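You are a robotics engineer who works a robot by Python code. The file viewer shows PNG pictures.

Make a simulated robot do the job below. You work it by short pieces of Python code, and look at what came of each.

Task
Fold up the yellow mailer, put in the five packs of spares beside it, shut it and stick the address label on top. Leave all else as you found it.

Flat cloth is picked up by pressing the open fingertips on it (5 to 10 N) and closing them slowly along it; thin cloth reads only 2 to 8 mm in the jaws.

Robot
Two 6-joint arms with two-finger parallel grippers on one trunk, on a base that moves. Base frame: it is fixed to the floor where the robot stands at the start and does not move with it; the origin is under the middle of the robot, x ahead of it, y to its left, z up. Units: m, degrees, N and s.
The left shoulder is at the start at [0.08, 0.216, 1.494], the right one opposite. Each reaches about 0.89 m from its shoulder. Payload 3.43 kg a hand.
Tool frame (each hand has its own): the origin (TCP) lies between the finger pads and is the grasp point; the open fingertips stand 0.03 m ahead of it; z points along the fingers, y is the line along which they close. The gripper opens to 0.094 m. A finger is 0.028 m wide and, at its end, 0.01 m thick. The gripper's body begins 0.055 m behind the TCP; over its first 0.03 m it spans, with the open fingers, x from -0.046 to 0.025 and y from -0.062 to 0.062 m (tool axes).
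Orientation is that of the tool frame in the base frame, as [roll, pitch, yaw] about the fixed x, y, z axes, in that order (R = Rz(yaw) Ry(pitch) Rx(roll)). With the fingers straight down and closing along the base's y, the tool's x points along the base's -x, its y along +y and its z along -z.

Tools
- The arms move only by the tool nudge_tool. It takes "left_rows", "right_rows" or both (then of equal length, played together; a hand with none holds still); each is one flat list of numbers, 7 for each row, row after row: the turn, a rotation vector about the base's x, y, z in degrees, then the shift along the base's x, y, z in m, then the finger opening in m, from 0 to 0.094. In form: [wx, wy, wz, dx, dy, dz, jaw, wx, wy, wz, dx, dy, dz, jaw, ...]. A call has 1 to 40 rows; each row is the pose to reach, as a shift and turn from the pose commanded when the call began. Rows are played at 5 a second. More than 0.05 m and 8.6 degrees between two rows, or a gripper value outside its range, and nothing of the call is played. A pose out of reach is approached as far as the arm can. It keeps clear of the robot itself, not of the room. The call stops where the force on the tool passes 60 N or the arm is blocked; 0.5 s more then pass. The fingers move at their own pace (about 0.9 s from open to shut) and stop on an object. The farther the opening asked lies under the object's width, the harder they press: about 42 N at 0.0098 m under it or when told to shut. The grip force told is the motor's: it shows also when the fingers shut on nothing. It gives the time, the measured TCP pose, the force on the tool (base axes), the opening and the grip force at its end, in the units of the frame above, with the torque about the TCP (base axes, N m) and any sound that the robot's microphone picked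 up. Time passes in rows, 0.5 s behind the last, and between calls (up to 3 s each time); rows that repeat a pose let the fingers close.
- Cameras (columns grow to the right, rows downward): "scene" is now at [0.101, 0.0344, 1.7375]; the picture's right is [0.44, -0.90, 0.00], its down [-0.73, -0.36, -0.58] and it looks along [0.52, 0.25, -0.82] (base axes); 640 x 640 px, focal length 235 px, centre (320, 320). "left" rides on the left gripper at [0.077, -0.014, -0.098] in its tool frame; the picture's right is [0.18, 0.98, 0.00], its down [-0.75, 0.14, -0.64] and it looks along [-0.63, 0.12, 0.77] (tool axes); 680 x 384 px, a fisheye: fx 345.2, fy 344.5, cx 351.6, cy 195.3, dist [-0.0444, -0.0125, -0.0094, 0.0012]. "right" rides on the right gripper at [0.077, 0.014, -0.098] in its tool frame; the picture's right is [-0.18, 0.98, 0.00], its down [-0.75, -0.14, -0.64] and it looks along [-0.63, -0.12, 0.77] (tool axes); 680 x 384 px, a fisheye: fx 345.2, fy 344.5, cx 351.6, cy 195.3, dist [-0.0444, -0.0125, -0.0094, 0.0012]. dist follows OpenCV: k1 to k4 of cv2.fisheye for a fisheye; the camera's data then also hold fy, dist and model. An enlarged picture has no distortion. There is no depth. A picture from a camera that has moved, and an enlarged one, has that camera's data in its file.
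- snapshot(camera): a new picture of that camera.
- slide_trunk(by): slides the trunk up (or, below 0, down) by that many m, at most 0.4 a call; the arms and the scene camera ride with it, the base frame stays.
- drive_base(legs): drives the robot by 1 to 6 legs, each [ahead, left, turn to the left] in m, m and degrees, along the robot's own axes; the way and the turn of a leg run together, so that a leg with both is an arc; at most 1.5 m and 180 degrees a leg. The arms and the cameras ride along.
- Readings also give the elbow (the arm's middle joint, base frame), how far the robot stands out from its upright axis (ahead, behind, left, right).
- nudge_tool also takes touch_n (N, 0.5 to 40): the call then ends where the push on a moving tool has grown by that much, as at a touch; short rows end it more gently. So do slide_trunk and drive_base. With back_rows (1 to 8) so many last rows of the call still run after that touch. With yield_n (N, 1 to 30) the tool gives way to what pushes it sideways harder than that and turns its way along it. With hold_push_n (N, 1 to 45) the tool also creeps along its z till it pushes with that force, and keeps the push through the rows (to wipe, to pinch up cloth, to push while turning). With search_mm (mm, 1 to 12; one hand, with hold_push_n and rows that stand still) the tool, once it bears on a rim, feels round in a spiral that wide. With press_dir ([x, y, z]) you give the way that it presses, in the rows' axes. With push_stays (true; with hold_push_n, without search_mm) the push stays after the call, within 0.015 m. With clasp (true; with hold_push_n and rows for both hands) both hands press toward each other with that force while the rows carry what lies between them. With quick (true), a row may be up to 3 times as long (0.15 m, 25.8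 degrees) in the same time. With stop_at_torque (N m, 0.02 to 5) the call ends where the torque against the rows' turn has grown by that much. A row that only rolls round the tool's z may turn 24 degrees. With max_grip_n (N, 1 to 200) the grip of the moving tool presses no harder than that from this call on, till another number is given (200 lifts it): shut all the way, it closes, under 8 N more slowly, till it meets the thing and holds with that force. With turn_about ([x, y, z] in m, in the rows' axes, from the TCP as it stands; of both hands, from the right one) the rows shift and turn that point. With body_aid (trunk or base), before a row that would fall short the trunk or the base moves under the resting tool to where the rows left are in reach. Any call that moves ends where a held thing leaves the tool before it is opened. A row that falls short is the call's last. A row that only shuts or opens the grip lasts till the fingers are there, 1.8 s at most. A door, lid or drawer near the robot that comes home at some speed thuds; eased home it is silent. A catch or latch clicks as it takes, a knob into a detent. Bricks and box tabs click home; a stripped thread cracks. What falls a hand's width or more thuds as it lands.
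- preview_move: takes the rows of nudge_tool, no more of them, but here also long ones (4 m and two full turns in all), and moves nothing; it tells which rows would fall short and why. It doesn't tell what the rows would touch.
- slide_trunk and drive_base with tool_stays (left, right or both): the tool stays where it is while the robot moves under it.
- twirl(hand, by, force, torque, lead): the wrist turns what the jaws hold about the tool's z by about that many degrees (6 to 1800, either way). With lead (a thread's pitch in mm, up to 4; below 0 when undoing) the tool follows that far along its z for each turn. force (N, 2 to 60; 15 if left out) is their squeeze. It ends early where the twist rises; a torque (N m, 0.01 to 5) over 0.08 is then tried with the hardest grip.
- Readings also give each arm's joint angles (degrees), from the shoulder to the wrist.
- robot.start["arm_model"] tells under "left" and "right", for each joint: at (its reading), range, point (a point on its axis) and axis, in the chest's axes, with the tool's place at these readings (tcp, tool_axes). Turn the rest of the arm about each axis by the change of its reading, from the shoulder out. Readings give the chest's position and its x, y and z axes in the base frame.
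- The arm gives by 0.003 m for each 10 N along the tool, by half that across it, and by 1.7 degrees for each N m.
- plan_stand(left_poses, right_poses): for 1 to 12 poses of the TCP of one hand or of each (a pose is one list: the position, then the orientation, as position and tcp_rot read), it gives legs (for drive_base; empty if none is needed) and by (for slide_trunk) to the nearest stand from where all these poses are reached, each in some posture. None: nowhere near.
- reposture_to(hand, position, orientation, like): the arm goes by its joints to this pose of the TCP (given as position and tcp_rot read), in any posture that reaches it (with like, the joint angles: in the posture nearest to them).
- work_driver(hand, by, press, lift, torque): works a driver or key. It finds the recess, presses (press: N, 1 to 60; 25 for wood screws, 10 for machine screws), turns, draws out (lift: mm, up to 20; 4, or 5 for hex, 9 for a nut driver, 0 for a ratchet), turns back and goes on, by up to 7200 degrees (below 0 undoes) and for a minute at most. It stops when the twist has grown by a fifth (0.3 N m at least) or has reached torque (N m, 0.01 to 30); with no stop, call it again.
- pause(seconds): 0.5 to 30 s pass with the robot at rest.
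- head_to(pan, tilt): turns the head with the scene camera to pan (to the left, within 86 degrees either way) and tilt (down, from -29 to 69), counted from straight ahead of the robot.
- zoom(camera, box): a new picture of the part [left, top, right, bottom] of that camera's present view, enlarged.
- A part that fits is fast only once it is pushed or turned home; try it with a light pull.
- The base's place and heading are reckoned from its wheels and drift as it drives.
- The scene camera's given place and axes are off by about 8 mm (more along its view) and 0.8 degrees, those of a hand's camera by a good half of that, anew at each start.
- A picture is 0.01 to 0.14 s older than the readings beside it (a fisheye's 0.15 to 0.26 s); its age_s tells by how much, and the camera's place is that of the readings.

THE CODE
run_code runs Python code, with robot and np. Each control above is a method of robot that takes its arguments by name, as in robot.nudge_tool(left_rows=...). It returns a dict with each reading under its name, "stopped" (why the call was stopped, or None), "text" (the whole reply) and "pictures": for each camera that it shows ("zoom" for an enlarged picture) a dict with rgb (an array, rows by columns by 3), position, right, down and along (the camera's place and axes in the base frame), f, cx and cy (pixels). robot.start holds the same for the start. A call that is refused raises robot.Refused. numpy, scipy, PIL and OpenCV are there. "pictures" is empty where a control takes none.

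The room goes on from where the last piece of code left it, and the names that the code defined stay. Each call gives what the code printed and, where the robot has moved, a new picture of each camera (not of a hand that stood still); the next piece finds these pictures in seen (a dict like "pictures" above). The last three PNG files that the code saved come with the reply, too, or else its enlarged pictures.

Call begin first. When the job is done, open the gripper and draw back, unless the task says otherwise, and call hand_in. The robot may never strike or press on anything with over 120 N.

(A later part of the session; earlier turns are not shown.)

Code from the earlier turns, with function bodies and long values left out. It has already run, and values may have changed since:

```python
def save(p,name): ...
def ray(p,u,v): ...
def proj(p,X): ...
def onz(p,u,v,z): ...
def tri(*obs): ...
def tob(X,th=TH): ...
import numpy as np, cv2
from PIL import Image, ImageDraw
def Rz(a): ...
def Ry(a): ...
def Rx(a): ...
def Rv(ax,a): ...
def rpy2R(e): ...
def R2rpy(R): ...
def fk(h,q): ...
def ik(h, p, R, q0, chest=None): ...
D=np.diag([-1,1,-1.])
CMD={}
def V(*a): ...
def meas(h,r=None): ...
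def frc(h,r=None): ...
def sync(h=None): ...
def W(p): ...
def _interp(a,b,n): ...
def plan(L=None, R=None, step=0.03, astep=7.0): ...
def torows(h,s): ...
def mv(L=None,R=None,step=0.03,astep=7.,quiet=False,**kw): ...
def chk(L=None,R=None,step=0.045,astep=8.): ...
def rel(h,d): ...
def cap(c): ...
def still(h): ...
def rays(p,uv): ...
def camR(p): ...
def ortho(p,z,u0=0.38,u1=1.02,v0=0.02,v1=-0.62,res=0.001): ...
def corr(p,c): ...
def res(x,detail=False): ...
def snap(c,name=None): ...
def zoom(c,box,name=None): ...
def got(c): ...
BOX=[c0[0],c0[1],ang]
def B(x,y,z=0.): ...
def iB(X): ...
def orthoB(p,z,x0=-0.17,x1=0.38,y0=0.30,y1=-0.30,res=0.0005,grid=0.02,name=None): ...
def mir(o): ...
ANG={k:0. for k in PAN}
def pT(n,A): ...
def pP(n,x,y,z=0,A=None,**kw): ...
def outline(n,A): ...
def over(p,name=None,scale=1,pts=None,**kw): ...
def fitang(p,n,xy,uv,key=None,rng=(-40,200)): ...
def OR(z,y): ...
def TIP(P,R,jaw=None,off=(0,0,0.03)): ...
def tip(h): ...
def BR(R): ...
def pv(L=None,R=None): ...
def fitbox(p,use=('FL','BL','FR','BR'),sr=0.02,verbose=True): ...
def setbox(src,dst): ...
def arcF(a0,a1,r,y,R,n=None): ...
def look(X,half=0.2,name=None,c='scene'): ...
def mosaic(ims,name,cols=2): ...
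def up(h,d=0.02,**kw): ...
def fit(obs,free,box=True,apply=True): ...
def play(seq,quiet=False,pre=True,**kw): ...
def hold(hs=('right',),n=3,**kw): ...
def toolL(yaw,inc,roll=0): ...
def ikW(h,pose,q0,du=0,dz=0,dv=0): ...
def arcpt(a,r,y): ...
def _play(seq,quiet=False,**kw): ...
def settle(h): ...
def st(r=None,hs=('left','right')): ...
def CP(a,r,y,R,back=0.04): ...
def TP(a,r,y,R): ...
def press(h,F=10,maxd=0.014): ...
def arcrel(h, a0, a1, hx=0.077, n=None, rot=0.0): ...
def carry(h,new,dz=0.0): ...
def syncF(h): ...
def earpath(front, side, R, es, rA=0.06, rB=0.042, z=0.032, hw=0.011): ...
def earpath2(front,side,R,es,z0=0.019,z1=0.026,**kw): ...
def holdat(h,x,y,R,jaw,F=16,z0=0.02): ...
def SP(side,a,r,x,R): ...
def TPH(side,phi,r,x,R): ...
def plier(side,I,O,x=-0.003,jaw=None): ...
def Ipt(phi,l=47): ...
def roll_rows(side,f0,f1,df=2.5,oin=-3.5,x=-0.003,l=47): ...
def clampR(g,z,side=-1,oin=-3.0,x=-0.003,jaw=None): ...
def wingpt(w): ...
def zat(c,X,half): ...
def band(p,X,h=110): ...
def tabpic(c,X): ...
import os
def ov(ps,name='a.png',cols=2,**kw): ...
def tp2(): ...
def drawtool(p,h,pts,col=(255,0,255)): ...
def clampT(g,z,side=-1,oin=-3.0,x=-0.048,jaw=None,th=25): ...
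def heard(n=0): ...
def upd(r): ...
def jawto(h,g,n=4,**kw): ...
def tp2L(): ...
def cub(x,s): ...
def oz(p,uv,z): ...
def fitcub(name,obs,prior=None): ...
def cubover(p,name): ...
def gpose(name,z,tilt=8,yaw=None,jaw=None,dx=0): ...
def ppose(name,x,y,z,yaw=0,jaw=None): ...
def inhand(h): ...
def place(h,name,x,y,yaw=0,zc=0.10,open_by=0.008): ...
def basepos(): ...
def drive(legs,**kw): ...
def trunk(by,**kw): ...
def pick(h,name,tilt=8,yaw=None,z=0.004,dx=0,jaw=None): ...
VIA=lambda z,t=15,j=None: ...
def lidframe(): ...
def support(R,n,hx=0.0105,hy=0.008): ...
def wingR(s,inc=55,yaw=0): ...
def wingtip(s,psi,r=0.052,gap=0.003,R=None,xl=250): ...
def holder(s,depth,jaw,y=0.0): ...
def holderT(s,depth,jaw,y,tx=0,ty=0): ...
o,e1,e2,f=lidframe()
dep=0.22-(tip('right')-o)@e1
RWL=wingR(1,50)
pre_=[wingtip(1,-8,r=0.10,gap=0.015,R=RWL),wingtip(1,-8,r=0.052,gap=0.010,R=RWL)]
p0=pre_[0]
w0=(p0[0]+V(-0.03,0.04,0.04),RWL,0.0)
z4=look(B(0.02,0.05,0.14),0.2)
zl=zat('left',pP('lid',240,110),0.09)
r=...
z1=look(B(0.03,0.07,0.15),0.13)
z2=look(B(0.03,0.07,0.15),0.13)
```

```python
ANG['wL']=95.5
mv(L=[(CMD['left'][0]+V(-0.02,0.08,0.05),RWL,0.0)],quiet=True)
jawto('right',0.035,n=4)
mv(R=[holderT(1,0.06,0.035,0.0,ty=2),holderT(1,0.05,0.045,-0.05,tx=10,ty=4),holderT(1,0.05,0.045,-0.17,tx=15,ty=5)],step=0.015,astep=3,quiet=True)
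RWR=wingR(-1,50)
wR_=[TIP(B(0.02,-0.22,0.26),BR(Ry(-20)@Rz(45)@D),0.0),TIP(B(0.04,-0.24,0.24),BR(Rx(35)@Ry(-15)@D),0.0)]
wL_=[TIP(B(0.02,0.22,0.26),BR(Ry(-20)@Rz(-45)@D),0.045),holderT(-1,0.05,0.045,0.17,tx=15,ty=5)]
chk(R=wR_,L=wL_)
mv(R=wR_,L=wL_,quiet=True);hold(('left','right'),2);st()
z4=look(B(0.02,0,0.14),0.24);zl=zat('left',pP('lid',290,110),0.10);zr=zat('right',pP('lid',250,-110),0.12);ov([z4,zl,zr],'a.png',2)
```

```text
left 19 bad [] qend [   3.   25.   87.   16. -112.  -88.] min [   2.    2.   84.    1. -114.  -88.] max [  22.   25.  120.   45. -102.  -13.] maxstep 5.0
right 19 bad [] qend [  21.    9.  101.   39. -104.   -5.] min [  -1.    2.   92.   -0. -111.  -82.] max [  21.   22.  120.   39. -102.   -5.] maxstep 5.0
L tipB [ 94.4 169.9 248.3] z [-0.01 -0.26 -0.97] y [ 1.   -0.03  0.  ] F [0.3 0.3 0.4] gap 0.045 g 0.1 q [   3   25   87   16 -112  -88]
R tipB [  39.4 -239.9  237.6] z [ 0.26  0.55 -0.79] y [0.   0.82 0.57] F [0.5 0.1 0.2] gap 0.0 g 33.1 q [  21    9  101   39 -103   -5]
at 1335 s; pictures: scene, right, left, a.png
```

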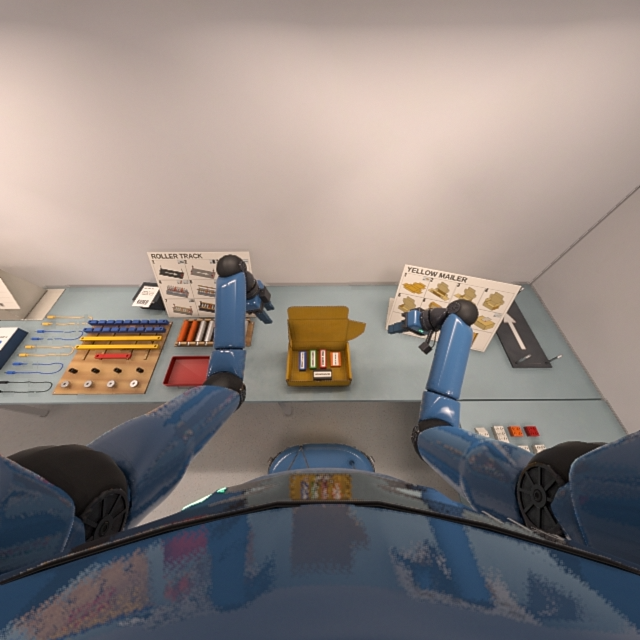

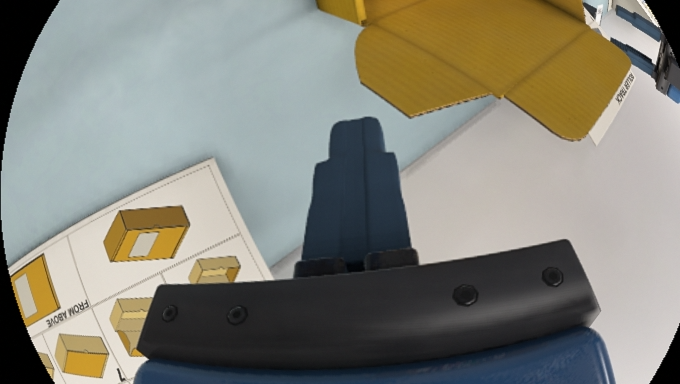

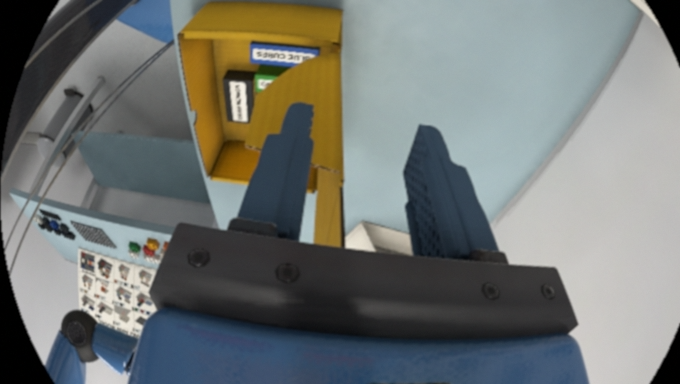

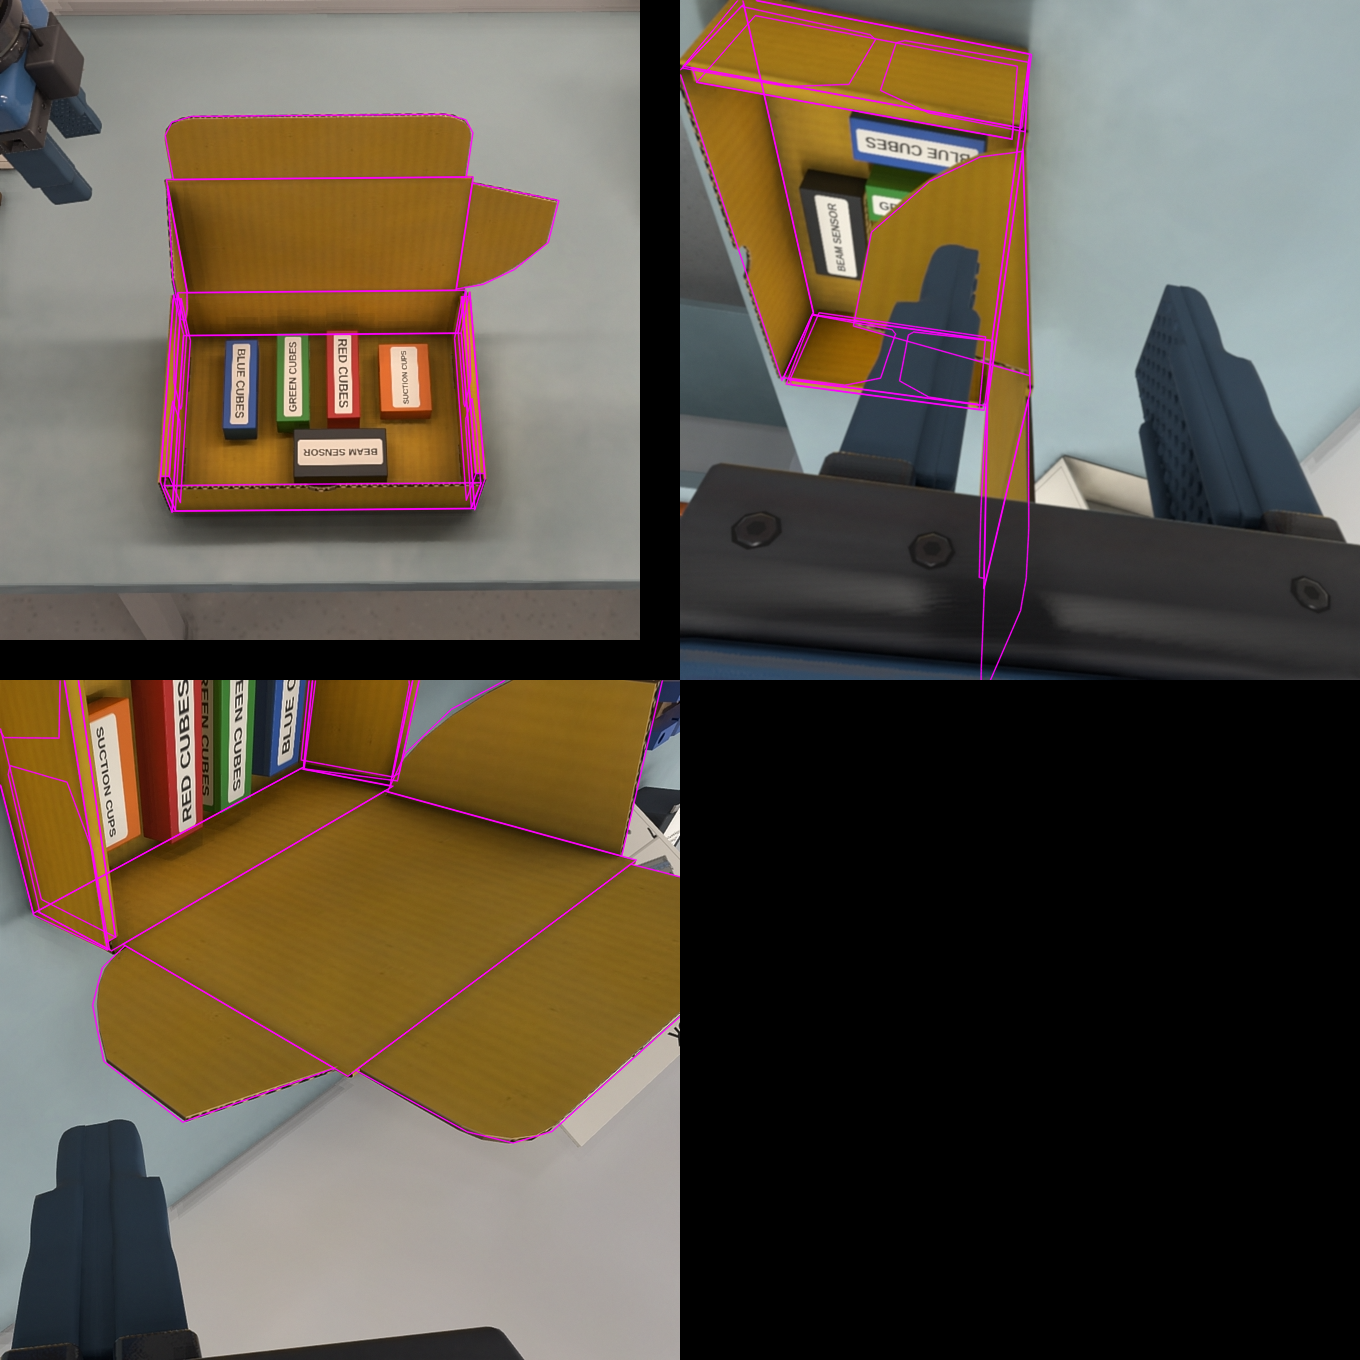

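```python
r=mv(L=[holderT(-1,0.05,0.045,0.05,tx=10,ty=4),holderT(-1,0.06,0.035,0.0,ty=2),holder(-1,0.07,0.025)],step=0.012,astep=2,quiet=True)
r=mv(L=holder(-1,0.0845,0.025),step=0.002,touch_n=4,quiet=True);print(r['stopped']);hold(('left',),2)
jawto('left',0.012,n=3);jawto('left',0.0,n=5,max_grip_n=200);st(hs=('left',))
pre_=[wingtip(-1,-2,r=0.095,gap=0.015,R=RWR),wingtip(-1,-2,r=0.052,gap=0.010,R=RWR)]
p0=pre_[0];w0=(p0[0]+V(-0.03,-0.02,0.03),RWR,0.0)
chk(R=[w0]+pre_+[wingtip(-1,a,R=RWR) for a in range(0,141,10)])
mv(R=[w0]+pre_,step=0.015,astep=4,quiet=True);hold(('right',),2);st(hs=('right',))
for A_ in (range(0,61,5),range(65,101,5),list(range(105,126,5))+[127]):
    r=mv(R=[wingtip(-1,a,R=RWR) for a in A_],step=0.006,quiet=True);hold(('right',),2);st(hs=('right',))
hold(('right',),10)
z1=look(B(0.03,-0.07,0.15),0.13)
mv(R=[wingtip(-1,a,R=RWR) for a in range(120,64,-10)],step=0.008,quiet=True);hold(('right',),8)
z2=look(B(0.03,-0.07,0.15),0.13)
def ov2(items,name='a.png',cols=2):
    ims=[]
    for p,kw in items:
        over(p,'_o.png',**kw);ims.append(np.array(Image.open('_o.png').convert('RGB')))
    os.remove('_o.png');mosaic(ims,name,cols)
ov2([(z1,dict(wR=127)),(z2,dict(wR=90))])
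```

```text
None
L tipB [ 92.9  -1.  211.2] z [-0.1 -0.  -1. ] y [ 1.  -0.  -0.1] F [-0.9 -0.   0.2] gap 0.0065 g 42.1 q [ -22   34   66    2 -105  -67]
right 21 bad [] qend [  4.  14.  75.  50. -93.  -3.] min [   4.   12.   41.   42. -105.  -22.] max [ 21.  35.  89.  50. -93.  -3.] maxstep 17.0
R tipB [ 111.8 -162.   171.6] z [ 0.01  0.77 -0.64] y [0.   0.64 0.77] F [-0.4 -0.7  0.8] gap 0.0 g 33.0 q [ 13  30  50  48 -94 -16]
R tipB [  55.5 -143.1  173.6] z [ 0.01  0.77 -0.64] y [0.   0.64 0.77] F [ 1.  -2.5  0.9] gap 0.0 g 32.8 q [ 12  18  70  49 -98 -10]
R tipB [  29.  -109.1  172.3] z [ 0.01  0.76 -0.64] y [0.01 0.64 0.76] F [ 2.4 -2.2 -0.3] gap 0.0 g 32.5 q [  9  12  78  50 -97  -5]
R tipB [ 36.5 -87.3 170.8] z [ 0.01  0.77 -0.64] y [0.   0.64 0.77] F [-0.4 -5.   0.2] gap 0.0 g 32.4 q [  6  13  77  50 -94  -4]
at 1363 s; pictures: scene, right, left, a.png
```

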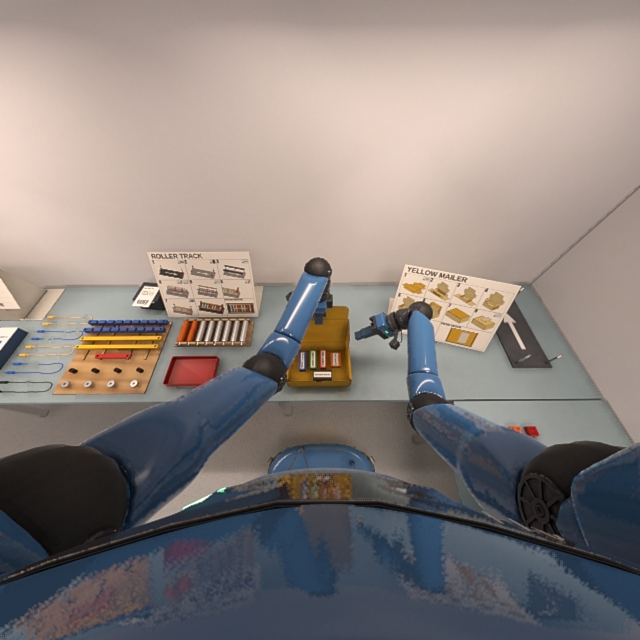

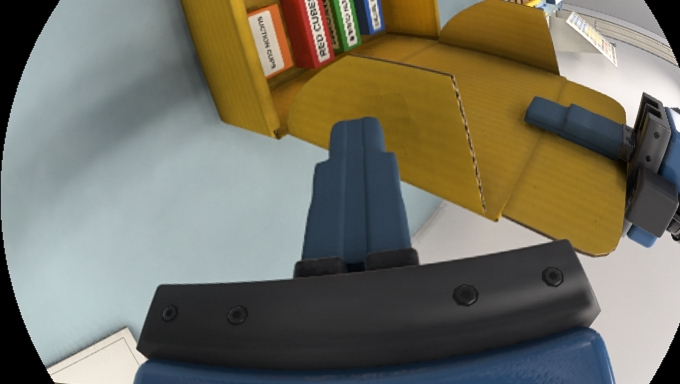

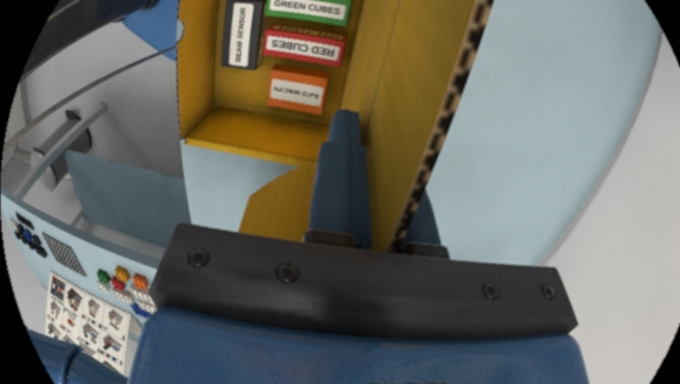

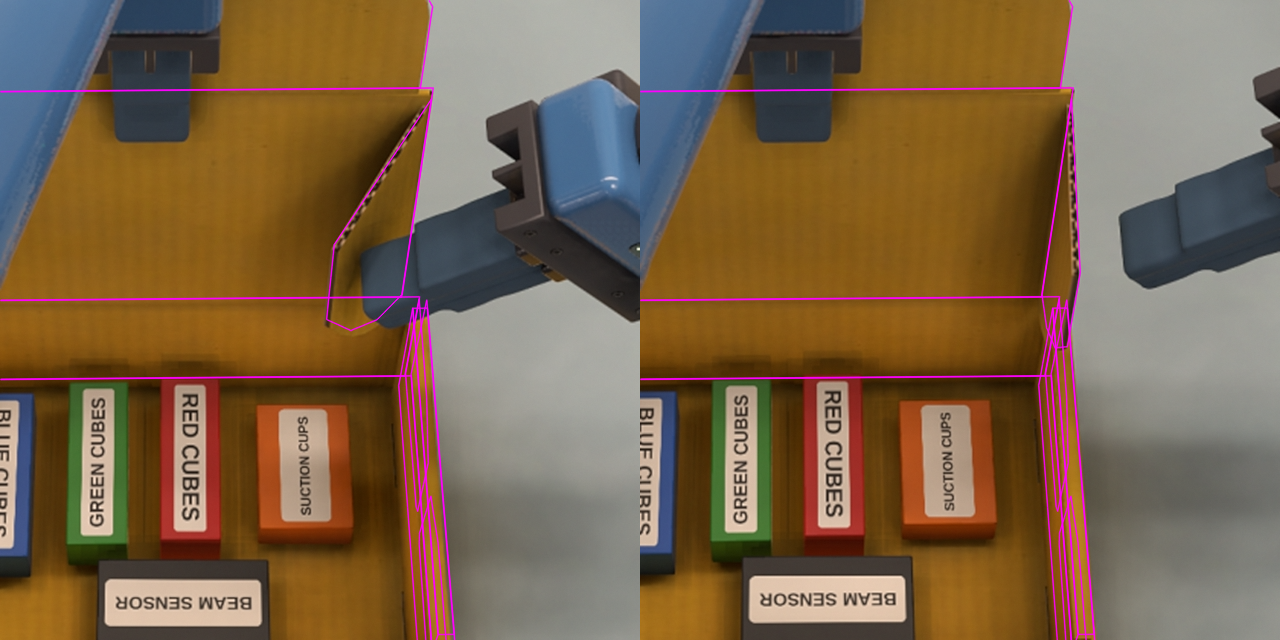

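```python
mv(R=[wingtip(-1,a,R=RWR) for a in (80,90,100,110,118,124,129)],step=0.006,quiet=True);hold(('right',),8)
mv(R=[wingtip(-1,a,R=RWR) for a in range(120,64,-10)],step=0.008,quiet=True)
mv(R=[(CMD['right'][0]+V(-0.04,-0.05,0.02),RWR,0.0)],quiet=True);upd(robot.pause(seconds=5))
z2=look(B(0.03,-0.07,0.15),0.13)
ov2([(z2,dict(wR=90)),(z2,dict(wR=94))])
```

```text
at 1377 s; pictures: scene, right, a.png
```

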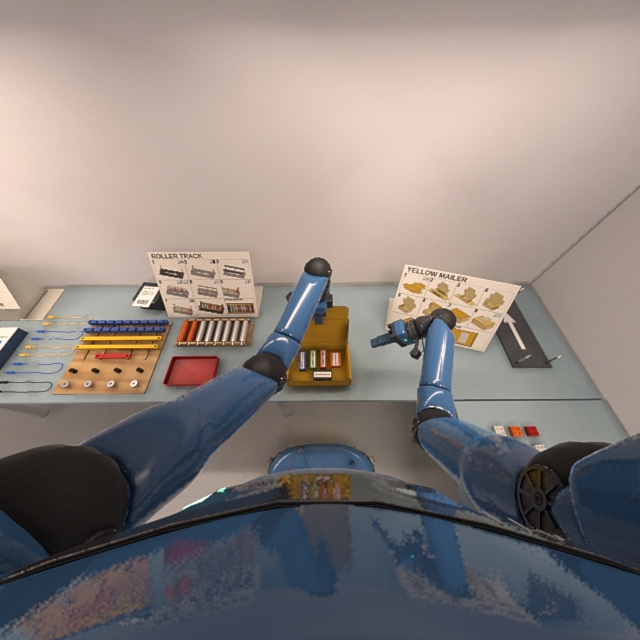

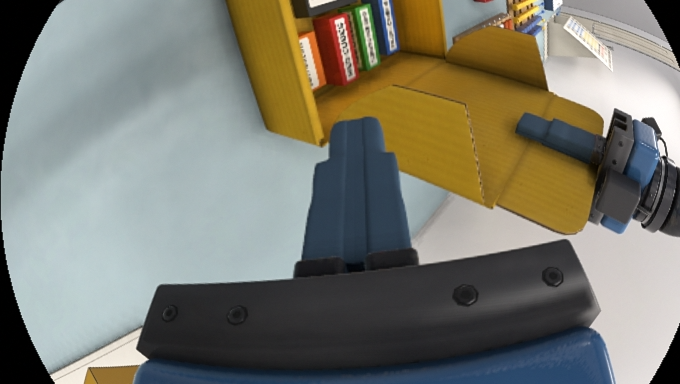

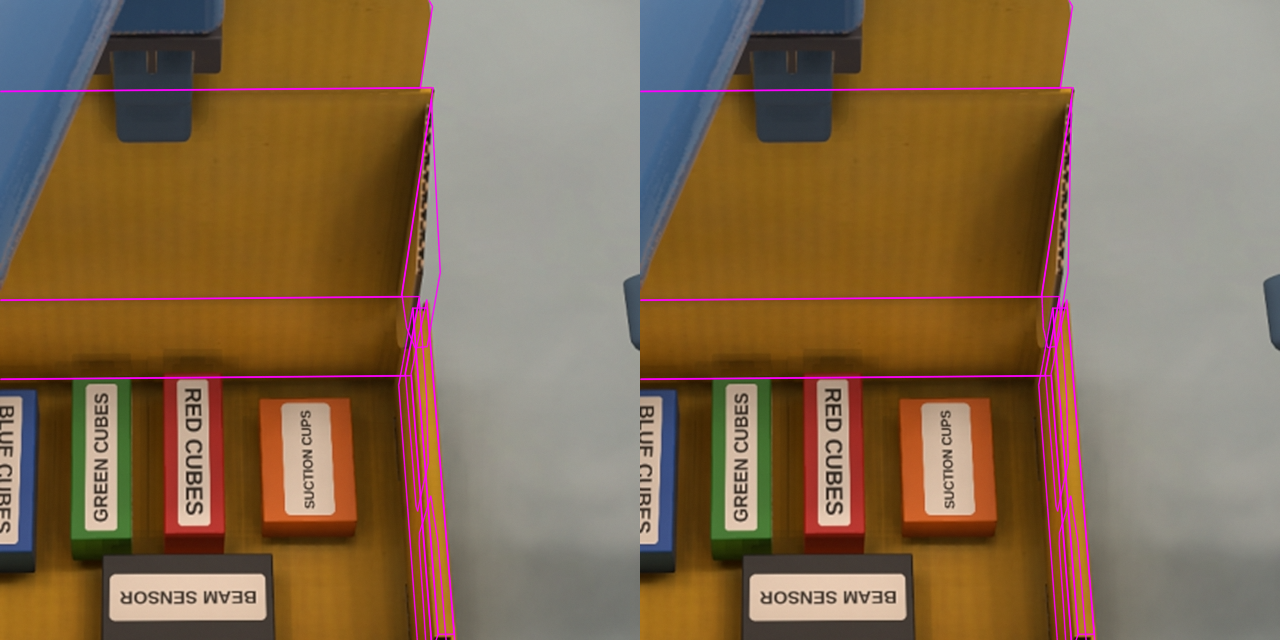

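```python
ANG['wR']=96.5
def hinge(): return pP('lid',152,0)
def dirB(ang): a=np.radians(ang);return Rz(BOX[2])@V(np.cos(a),0,np.sin(a))
EY=lambda: Rz(BOX[2])@V(0,1,0)
def crease(lam): return hinge()+0.150*dirB(lam)
def fork(lam,a,s,jaw,y=0.0,side=-1):
    d=dirB(lam+a);z=-d;x=-side*EY();R=np.c_[x,np.cross(z,x),z]
    return TIP(crease(lam)+s*d+y*EY(),R,jaw)
lam0=ANG['Bk']+ANG['lid'];print(lam0)
mv(R=[TIP(B(-0.04,-0.26,0.22),BR(Rx(45)@Ry(-15)@D),0.05)],quiet=True)
path=[fork(lam0,0,0.008,0.0095)]+[fork(lam0+8*min(1,a/40),a,min(0.013,0.008+a*0.0003),0.0095) for a in range(5,91,5)]
chk(L=path);pv(L=path)
```

```text
84.8467867845542
left 19 bad [] qend [ -43.   -4.   77. -111.  -47.   26.] min [ -43.   -7.   69. -111. -109.  -67.] max [-22.  35. 106.   2. -43.  26.] maxstep 12.0
every row is in reach
at 1378 s; pictures: scene, right
```

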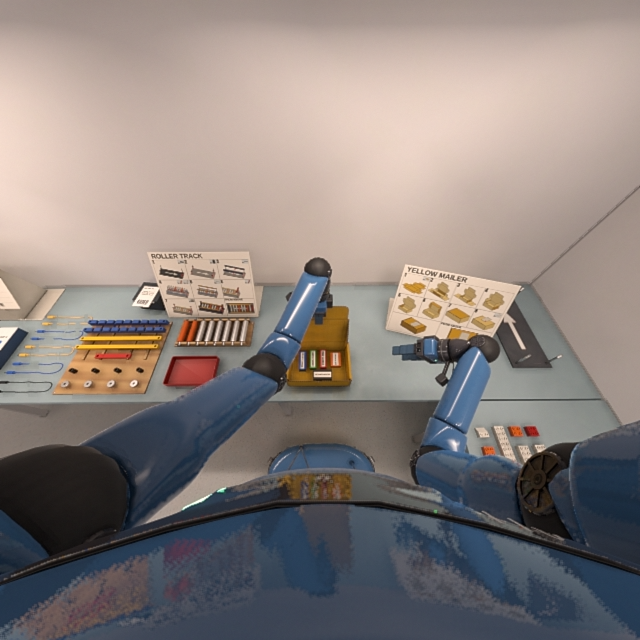

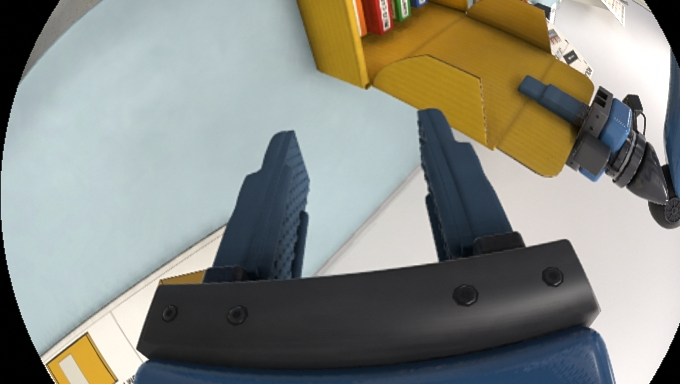

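```python
jawto('left',0.014,n=4)
mv(L=fork(lam0,0,0.008,0.014),step=0.005,quiet=True);jawto('left',0.0095,n=4);st(hs=('left',))
r=mv(L=path[1:10],step=0.006,astep=2.5,quiet=True);hold(('left',),1);st(hs=('left',))
zr=zat('right',B(0.05,-0.05,0.15),0.14);z4=look(B(0.02,0,0.12),0.2)
ov([zr,z4],'a.png',2,lid=ANG['lid']+8,tuck=43)
```

```text
L tipB [ 93.6  -1.9 234.8] z [-0.09 -0.   -1.  ] y [ 1.   -0.   -0.09] F [-0.4 -0.6 -0.2] gap 0.0092 g 0.1 q [ -22   35   69    2 -109  -67]
L tipB [ 61.7   0.8 236.1] z [ 0.73 -0.01 -0.68] y [ 0.68 -0.    0.73] F [-0.4  0.2  0.4] gap 0.0107 g 5.5 q [-36   0 106 -28 -68 -53]
at 1389 s; pictures: scene, left, a.png
```

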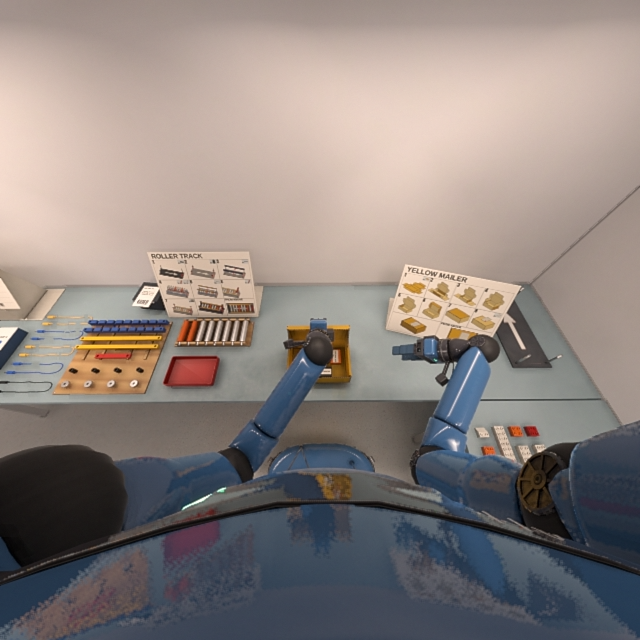

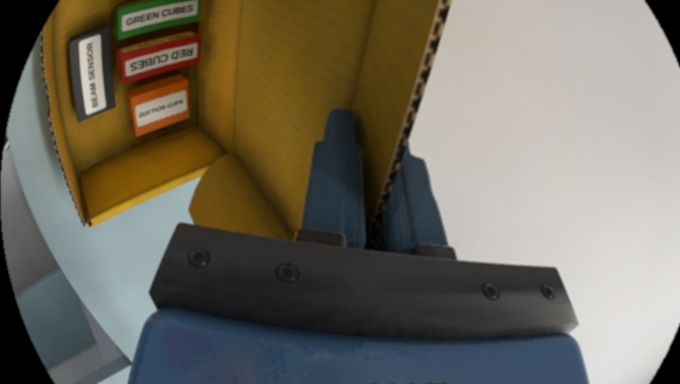

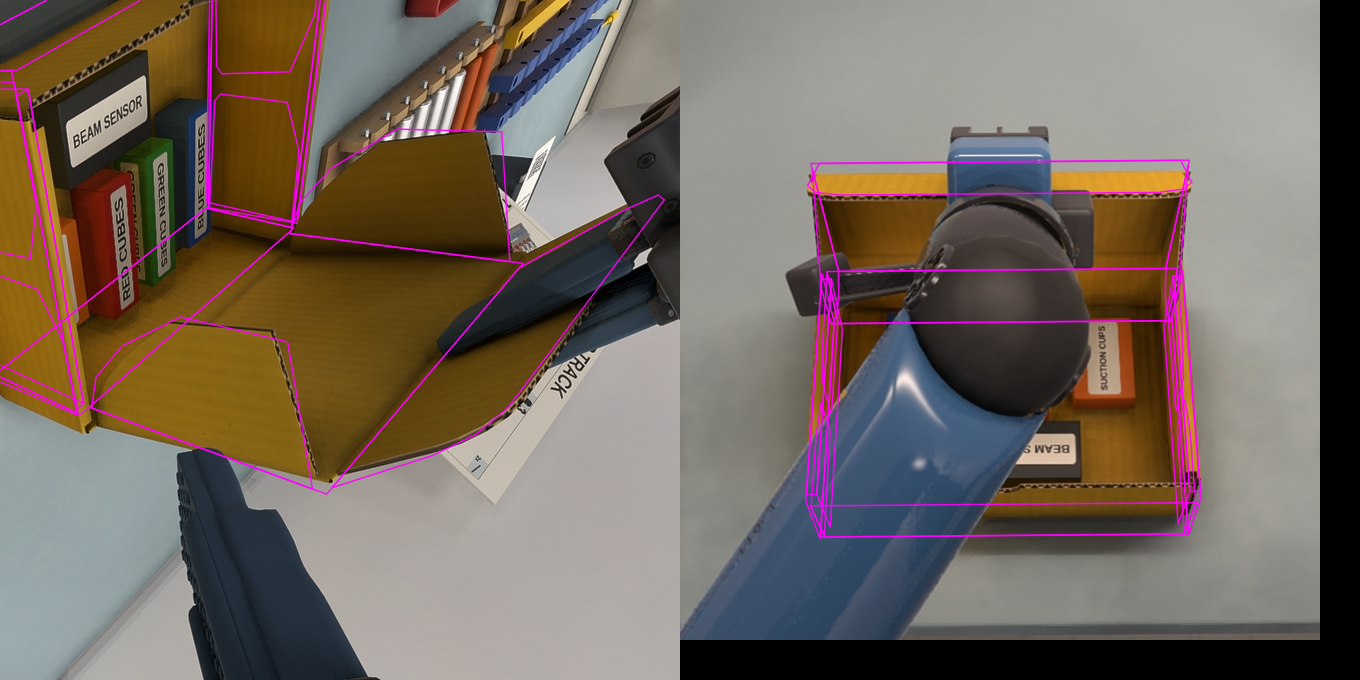

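```python
ANG['lid']=10;ANG['tuck']=35
obs=[(z4,'F',(-152,-118),(515,483)),(z4,'F',(-77,-118),(508,514)),(z4,'lid',(302,-110),(511,173)),(z4,'lid',(302,110),(128,176)),
(zr,'lid',(302,-110),(328,481)),(zr,'wR',(272,-176),(273,331)),(zr,'wL',(272,176),(487,135)),(zr,'lid',(152,110),(290,253)),(zr,'F',(-152,-118),(22,116))]
fit(obs,['lid','F','Bk'])
ov([zr,z4],'a.png',2)
```

```text
BOX [ 0.6404 -0.2927 -0.6854] {'lid': 8.5, 'F': 87.9, 'Bk': 90.4} res [3.1 6.2 2.3 5.9 4.5 3.6 7.2 6.3 3.4]
at 1389 s; pictures: a.png
```

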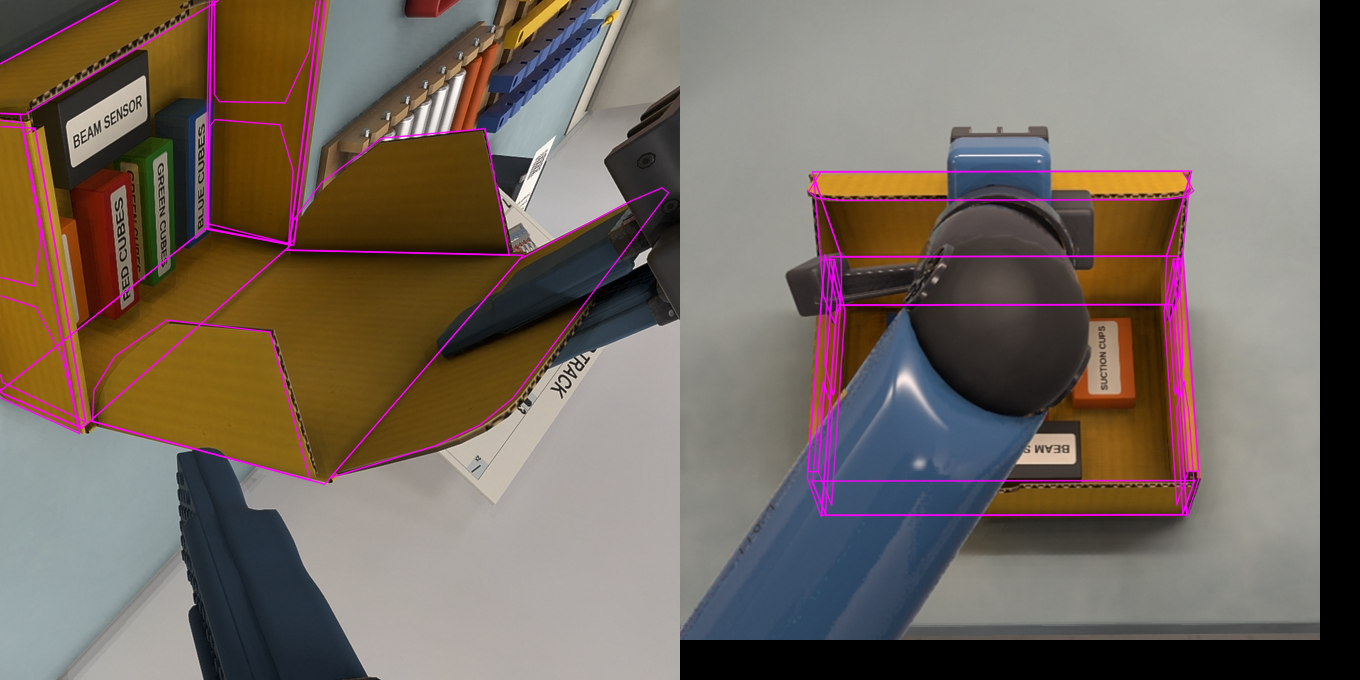

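```python
ANG['Bk']=90;ANG['lid']=9
path=[fork(99+5*(a-40)/50,a,0.013,0.0095,y=0.0) for a in range(45,91,5)]
chk(L=path)
r=mv(L=path,step=0.006,astep=2.5,quiet=True);st(hs=('left',))
zr=zat('right',B(0.03,-0.05,0.14),0.14);z4=look(B(0.02,0,0.12),0.2)
# let the flap spring back by itself
mv(L=[fork(104,a,0.013,j) for a,j in ((80,0.011),(70,0.014),(60,0.02),(55,0.035))],step=0.008,astep=3,quiet=True);hold(('left',),3);st(hs=('left',))
zr2=zat('right',B(0.03,-0.05,0.14),0.14)
ov2([(zr,dict(lid=14,tuck=86)),(z4,dict(lid=14,tuck=86)),(zr2,dict(lid=10,tuck=56))])
```

```text
left 10 bad [] qend [ -44.   -1.   63. -129.  -59.   44.] min [ -45.   -8.   63. -129.  -59.  -46.] max [-38.  -1. 105. -36. -43.  44.] maxstep 13.0
L tipB [ 30.7  -2.2 226.2] z [ 1.   -0.02 -0.07] y [0.07 0.   1.  ] F [-0.7 -0.   2.2] gap 0.0097 g 2.7 q [-45  -8  86 -96 -44  12]
  > stopped in row 22 (left hand): the held thing left the tool; the commanded pose is now the measured one
L tipB [ 29.2   0.2 226.9] z [ 0.94 -0.01 -0.35] y [ 0.35 -0.    0.94] F [ 0.4 -0.1  0.3] gap 0.0352 g 0.4 q [-43  -8 100 -60 -47 -22]
at 1398 s; pictures: scene, left, a.png
```

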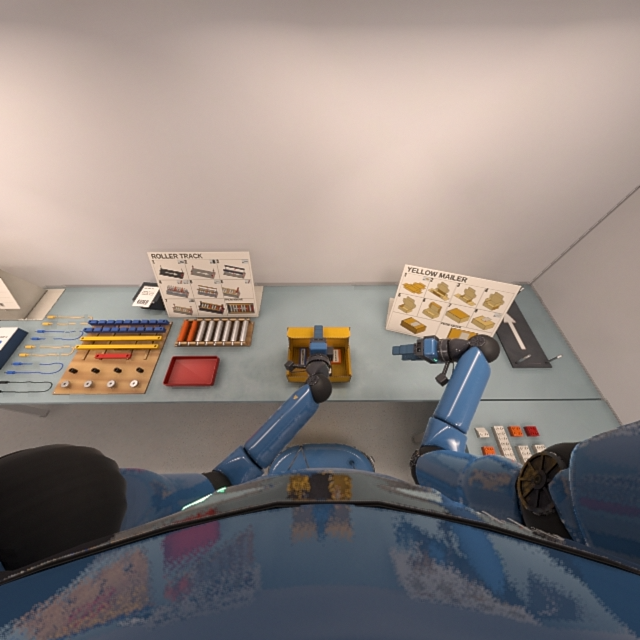

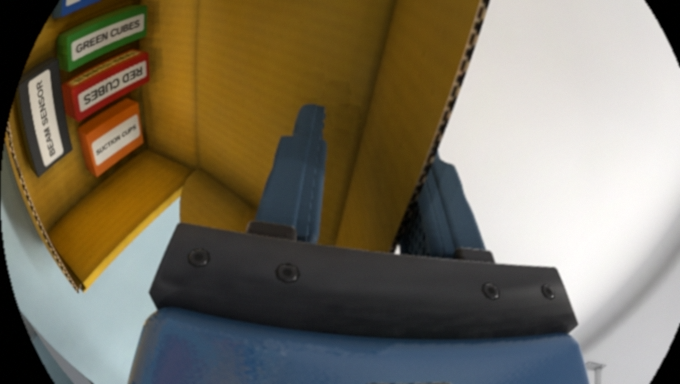

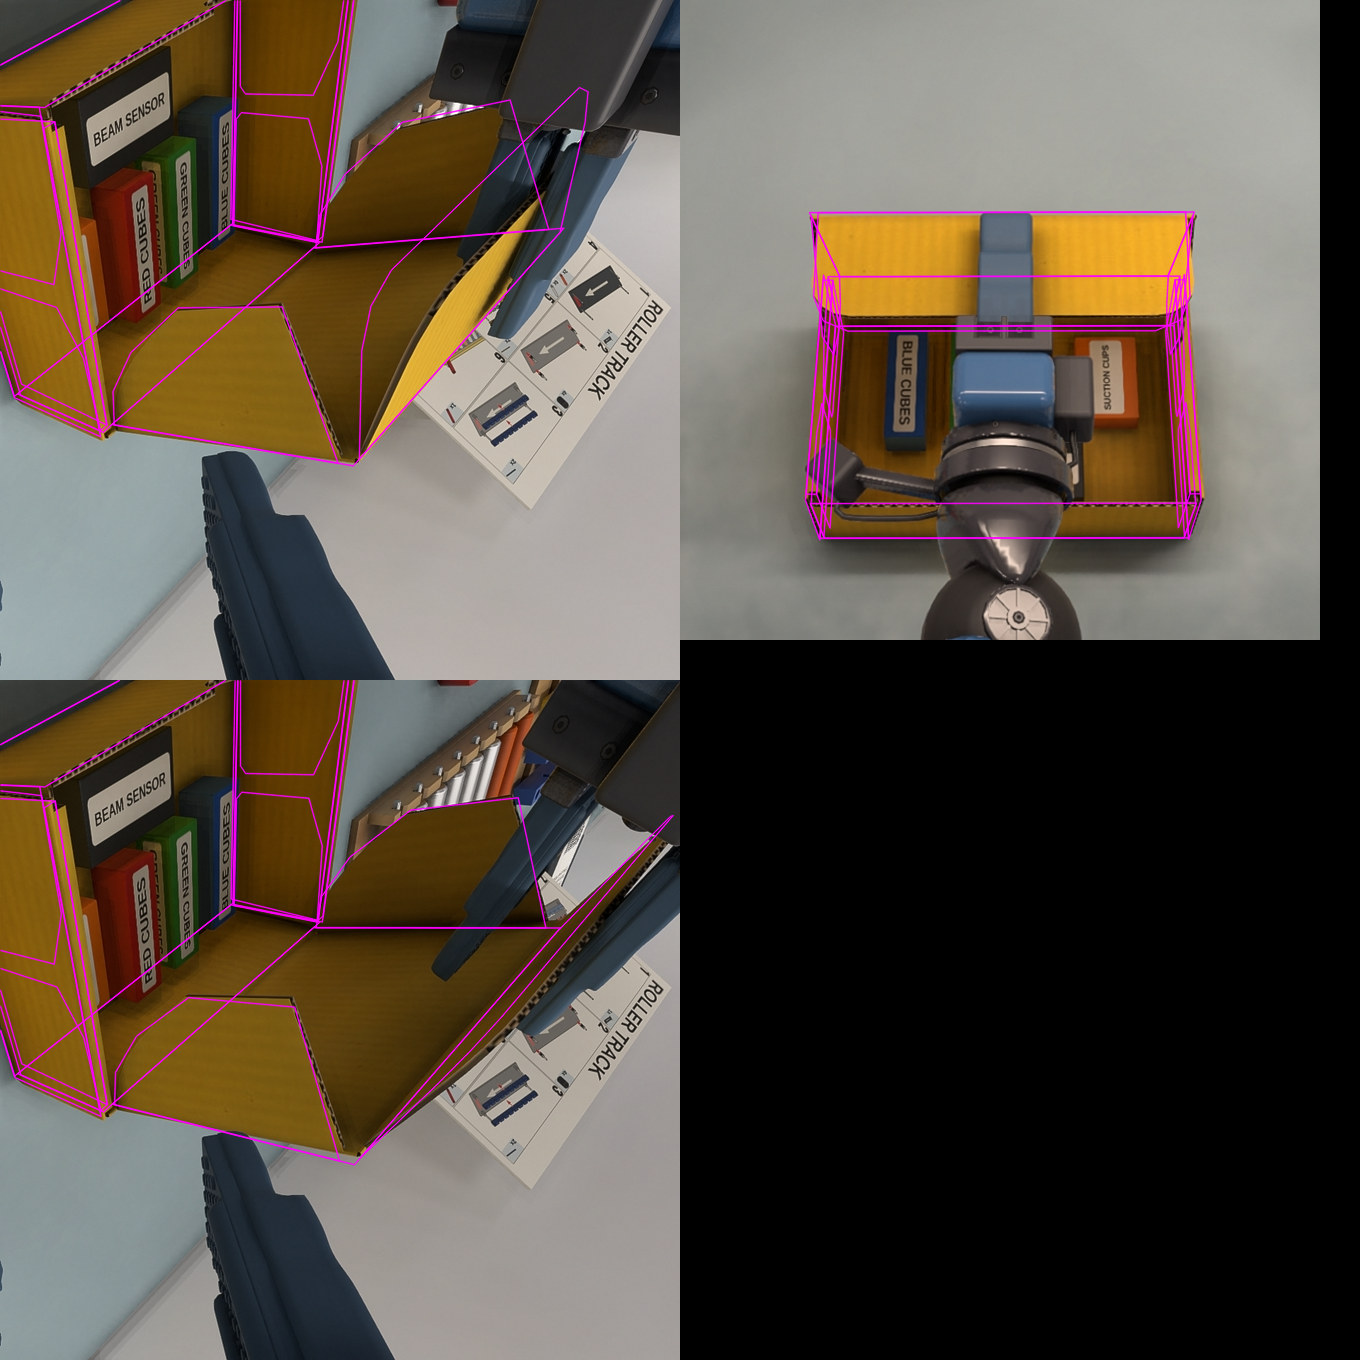

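```python
mv(L=[fork(104,55,0.013,0.013)],quiet=True);hold(('left',),3)
A_=list(range(60,96,5))
for k in range(4):
    r=mv(L=[fork(104,a,0.013,0.013) for a in A_],step=0.006,astep=2.5,quiet=True)
    zz=meas('left')[1][:,2];cur=np.degrees(np.arctan2(-zz[2],-zz[0]))%360-104;print('a tool',cur,r['stopped'])
    if not r['stopped']: break
    A_=[a for a in A_ if a>cur+1]
    if not A_: break
st(hs=('left',))
zr=zat('right',B(0.03,-0.05,0.14),0.14)
for a,j in ((80,0.016),(68,0.025),(58,0.04)):
    mv(L=fork(104,a,0.013,j),step=0.008,astep=3,quiet=True)
hold(('left',),3);st(hs=('left',))
zr2=zat('right',B(0.03,-0.05,0.14),0.14)
ov2([(zr,dict(lid=14,tuck=88)),(zr2,dict(lid=10,tuck=56))])
```

```text
a tool 94.90183145682519 None
L tipB [ 28.6  -0.6 220.3] z [ 0.95 -0.01  0.32] y [-0.32  0.    0.95] F [-0.9 -1.1  3.1] gap 0.0137 g 1.2 q [ -44    2   55 -135  -66   51]
L tipB [ 28.7   1.1 225.6] z [ 0.95 -0.01 -0.31] y [ 0.31 -0.01  0.95] F [-0.4  0.4  0.8] gap 0.0399 g 0.1 q [-44  -8  97 -66 -46 -17]
at 1408 s; pictures: scene, left, a.png
```

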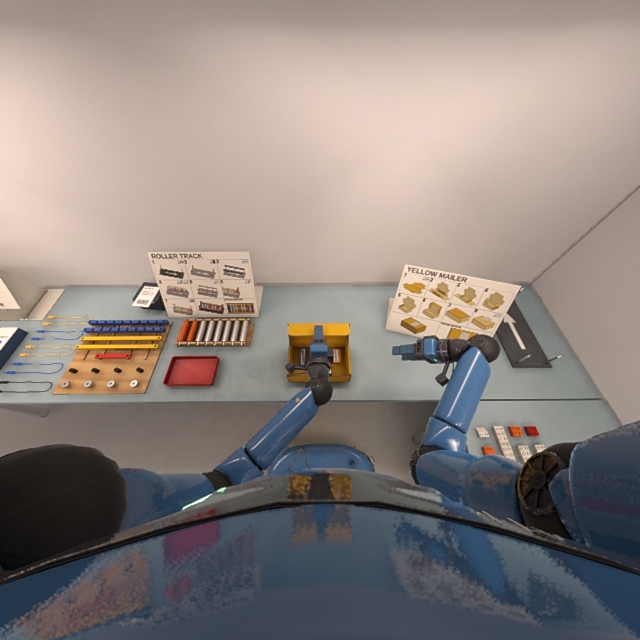

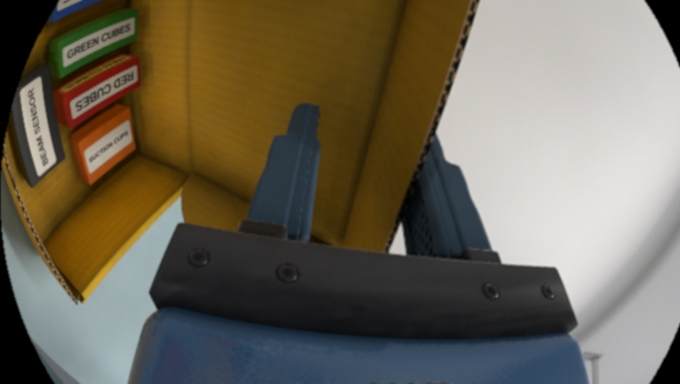

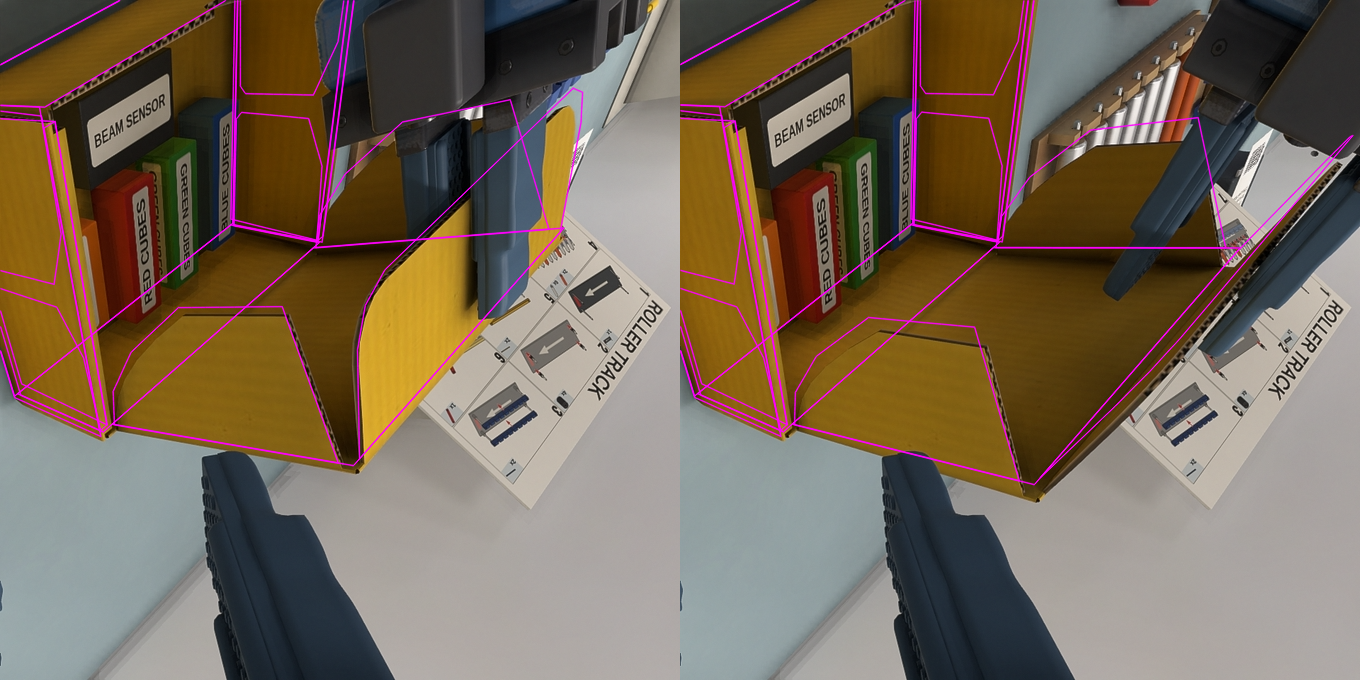

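```python
jawto('left',0.06,n=4)
mv(L=[fork(100,62,0.085,0.06)],step=0.01,quiet=True);hold(('left',),3)
mv(L=[TIP(B(-0.06,0.0,0.30),fork(100,25,0,0)[1],0.0)],quiet=True);hold(('left',),3);st()
zr=zat('right',B(0.03,-0.05,0.15),0.15);z4=look(B(0.02,0,0.14),0.2);zl=zat('left',B(0.02,-0.03,0.17),0.14)
ANG.update(lid=5,tuck=57)
ov([zr,z4,zl],'a.png',2)
```

```text
L tipB [-59.9  -0.5 299.5] z [ 0.57 -0.01 -0.82] y [ 0.82 -0.02  0.57] F [ 0.2  0.5 -0.7] gap 0.0 g 28.7 q [-44  -3 128 -23 -97 -56]
R tipB [ -51.2 -257.8  220.4] z [ 0.26  0.68 -0.68] y [0.   0.71 0.71] F [ 0.4 -0.5 -0.7] gap 0.0505 g 0.0 q [  34    0  103   49 -108  -13]
at 1415 s; pictures: scene, left, a.png
```

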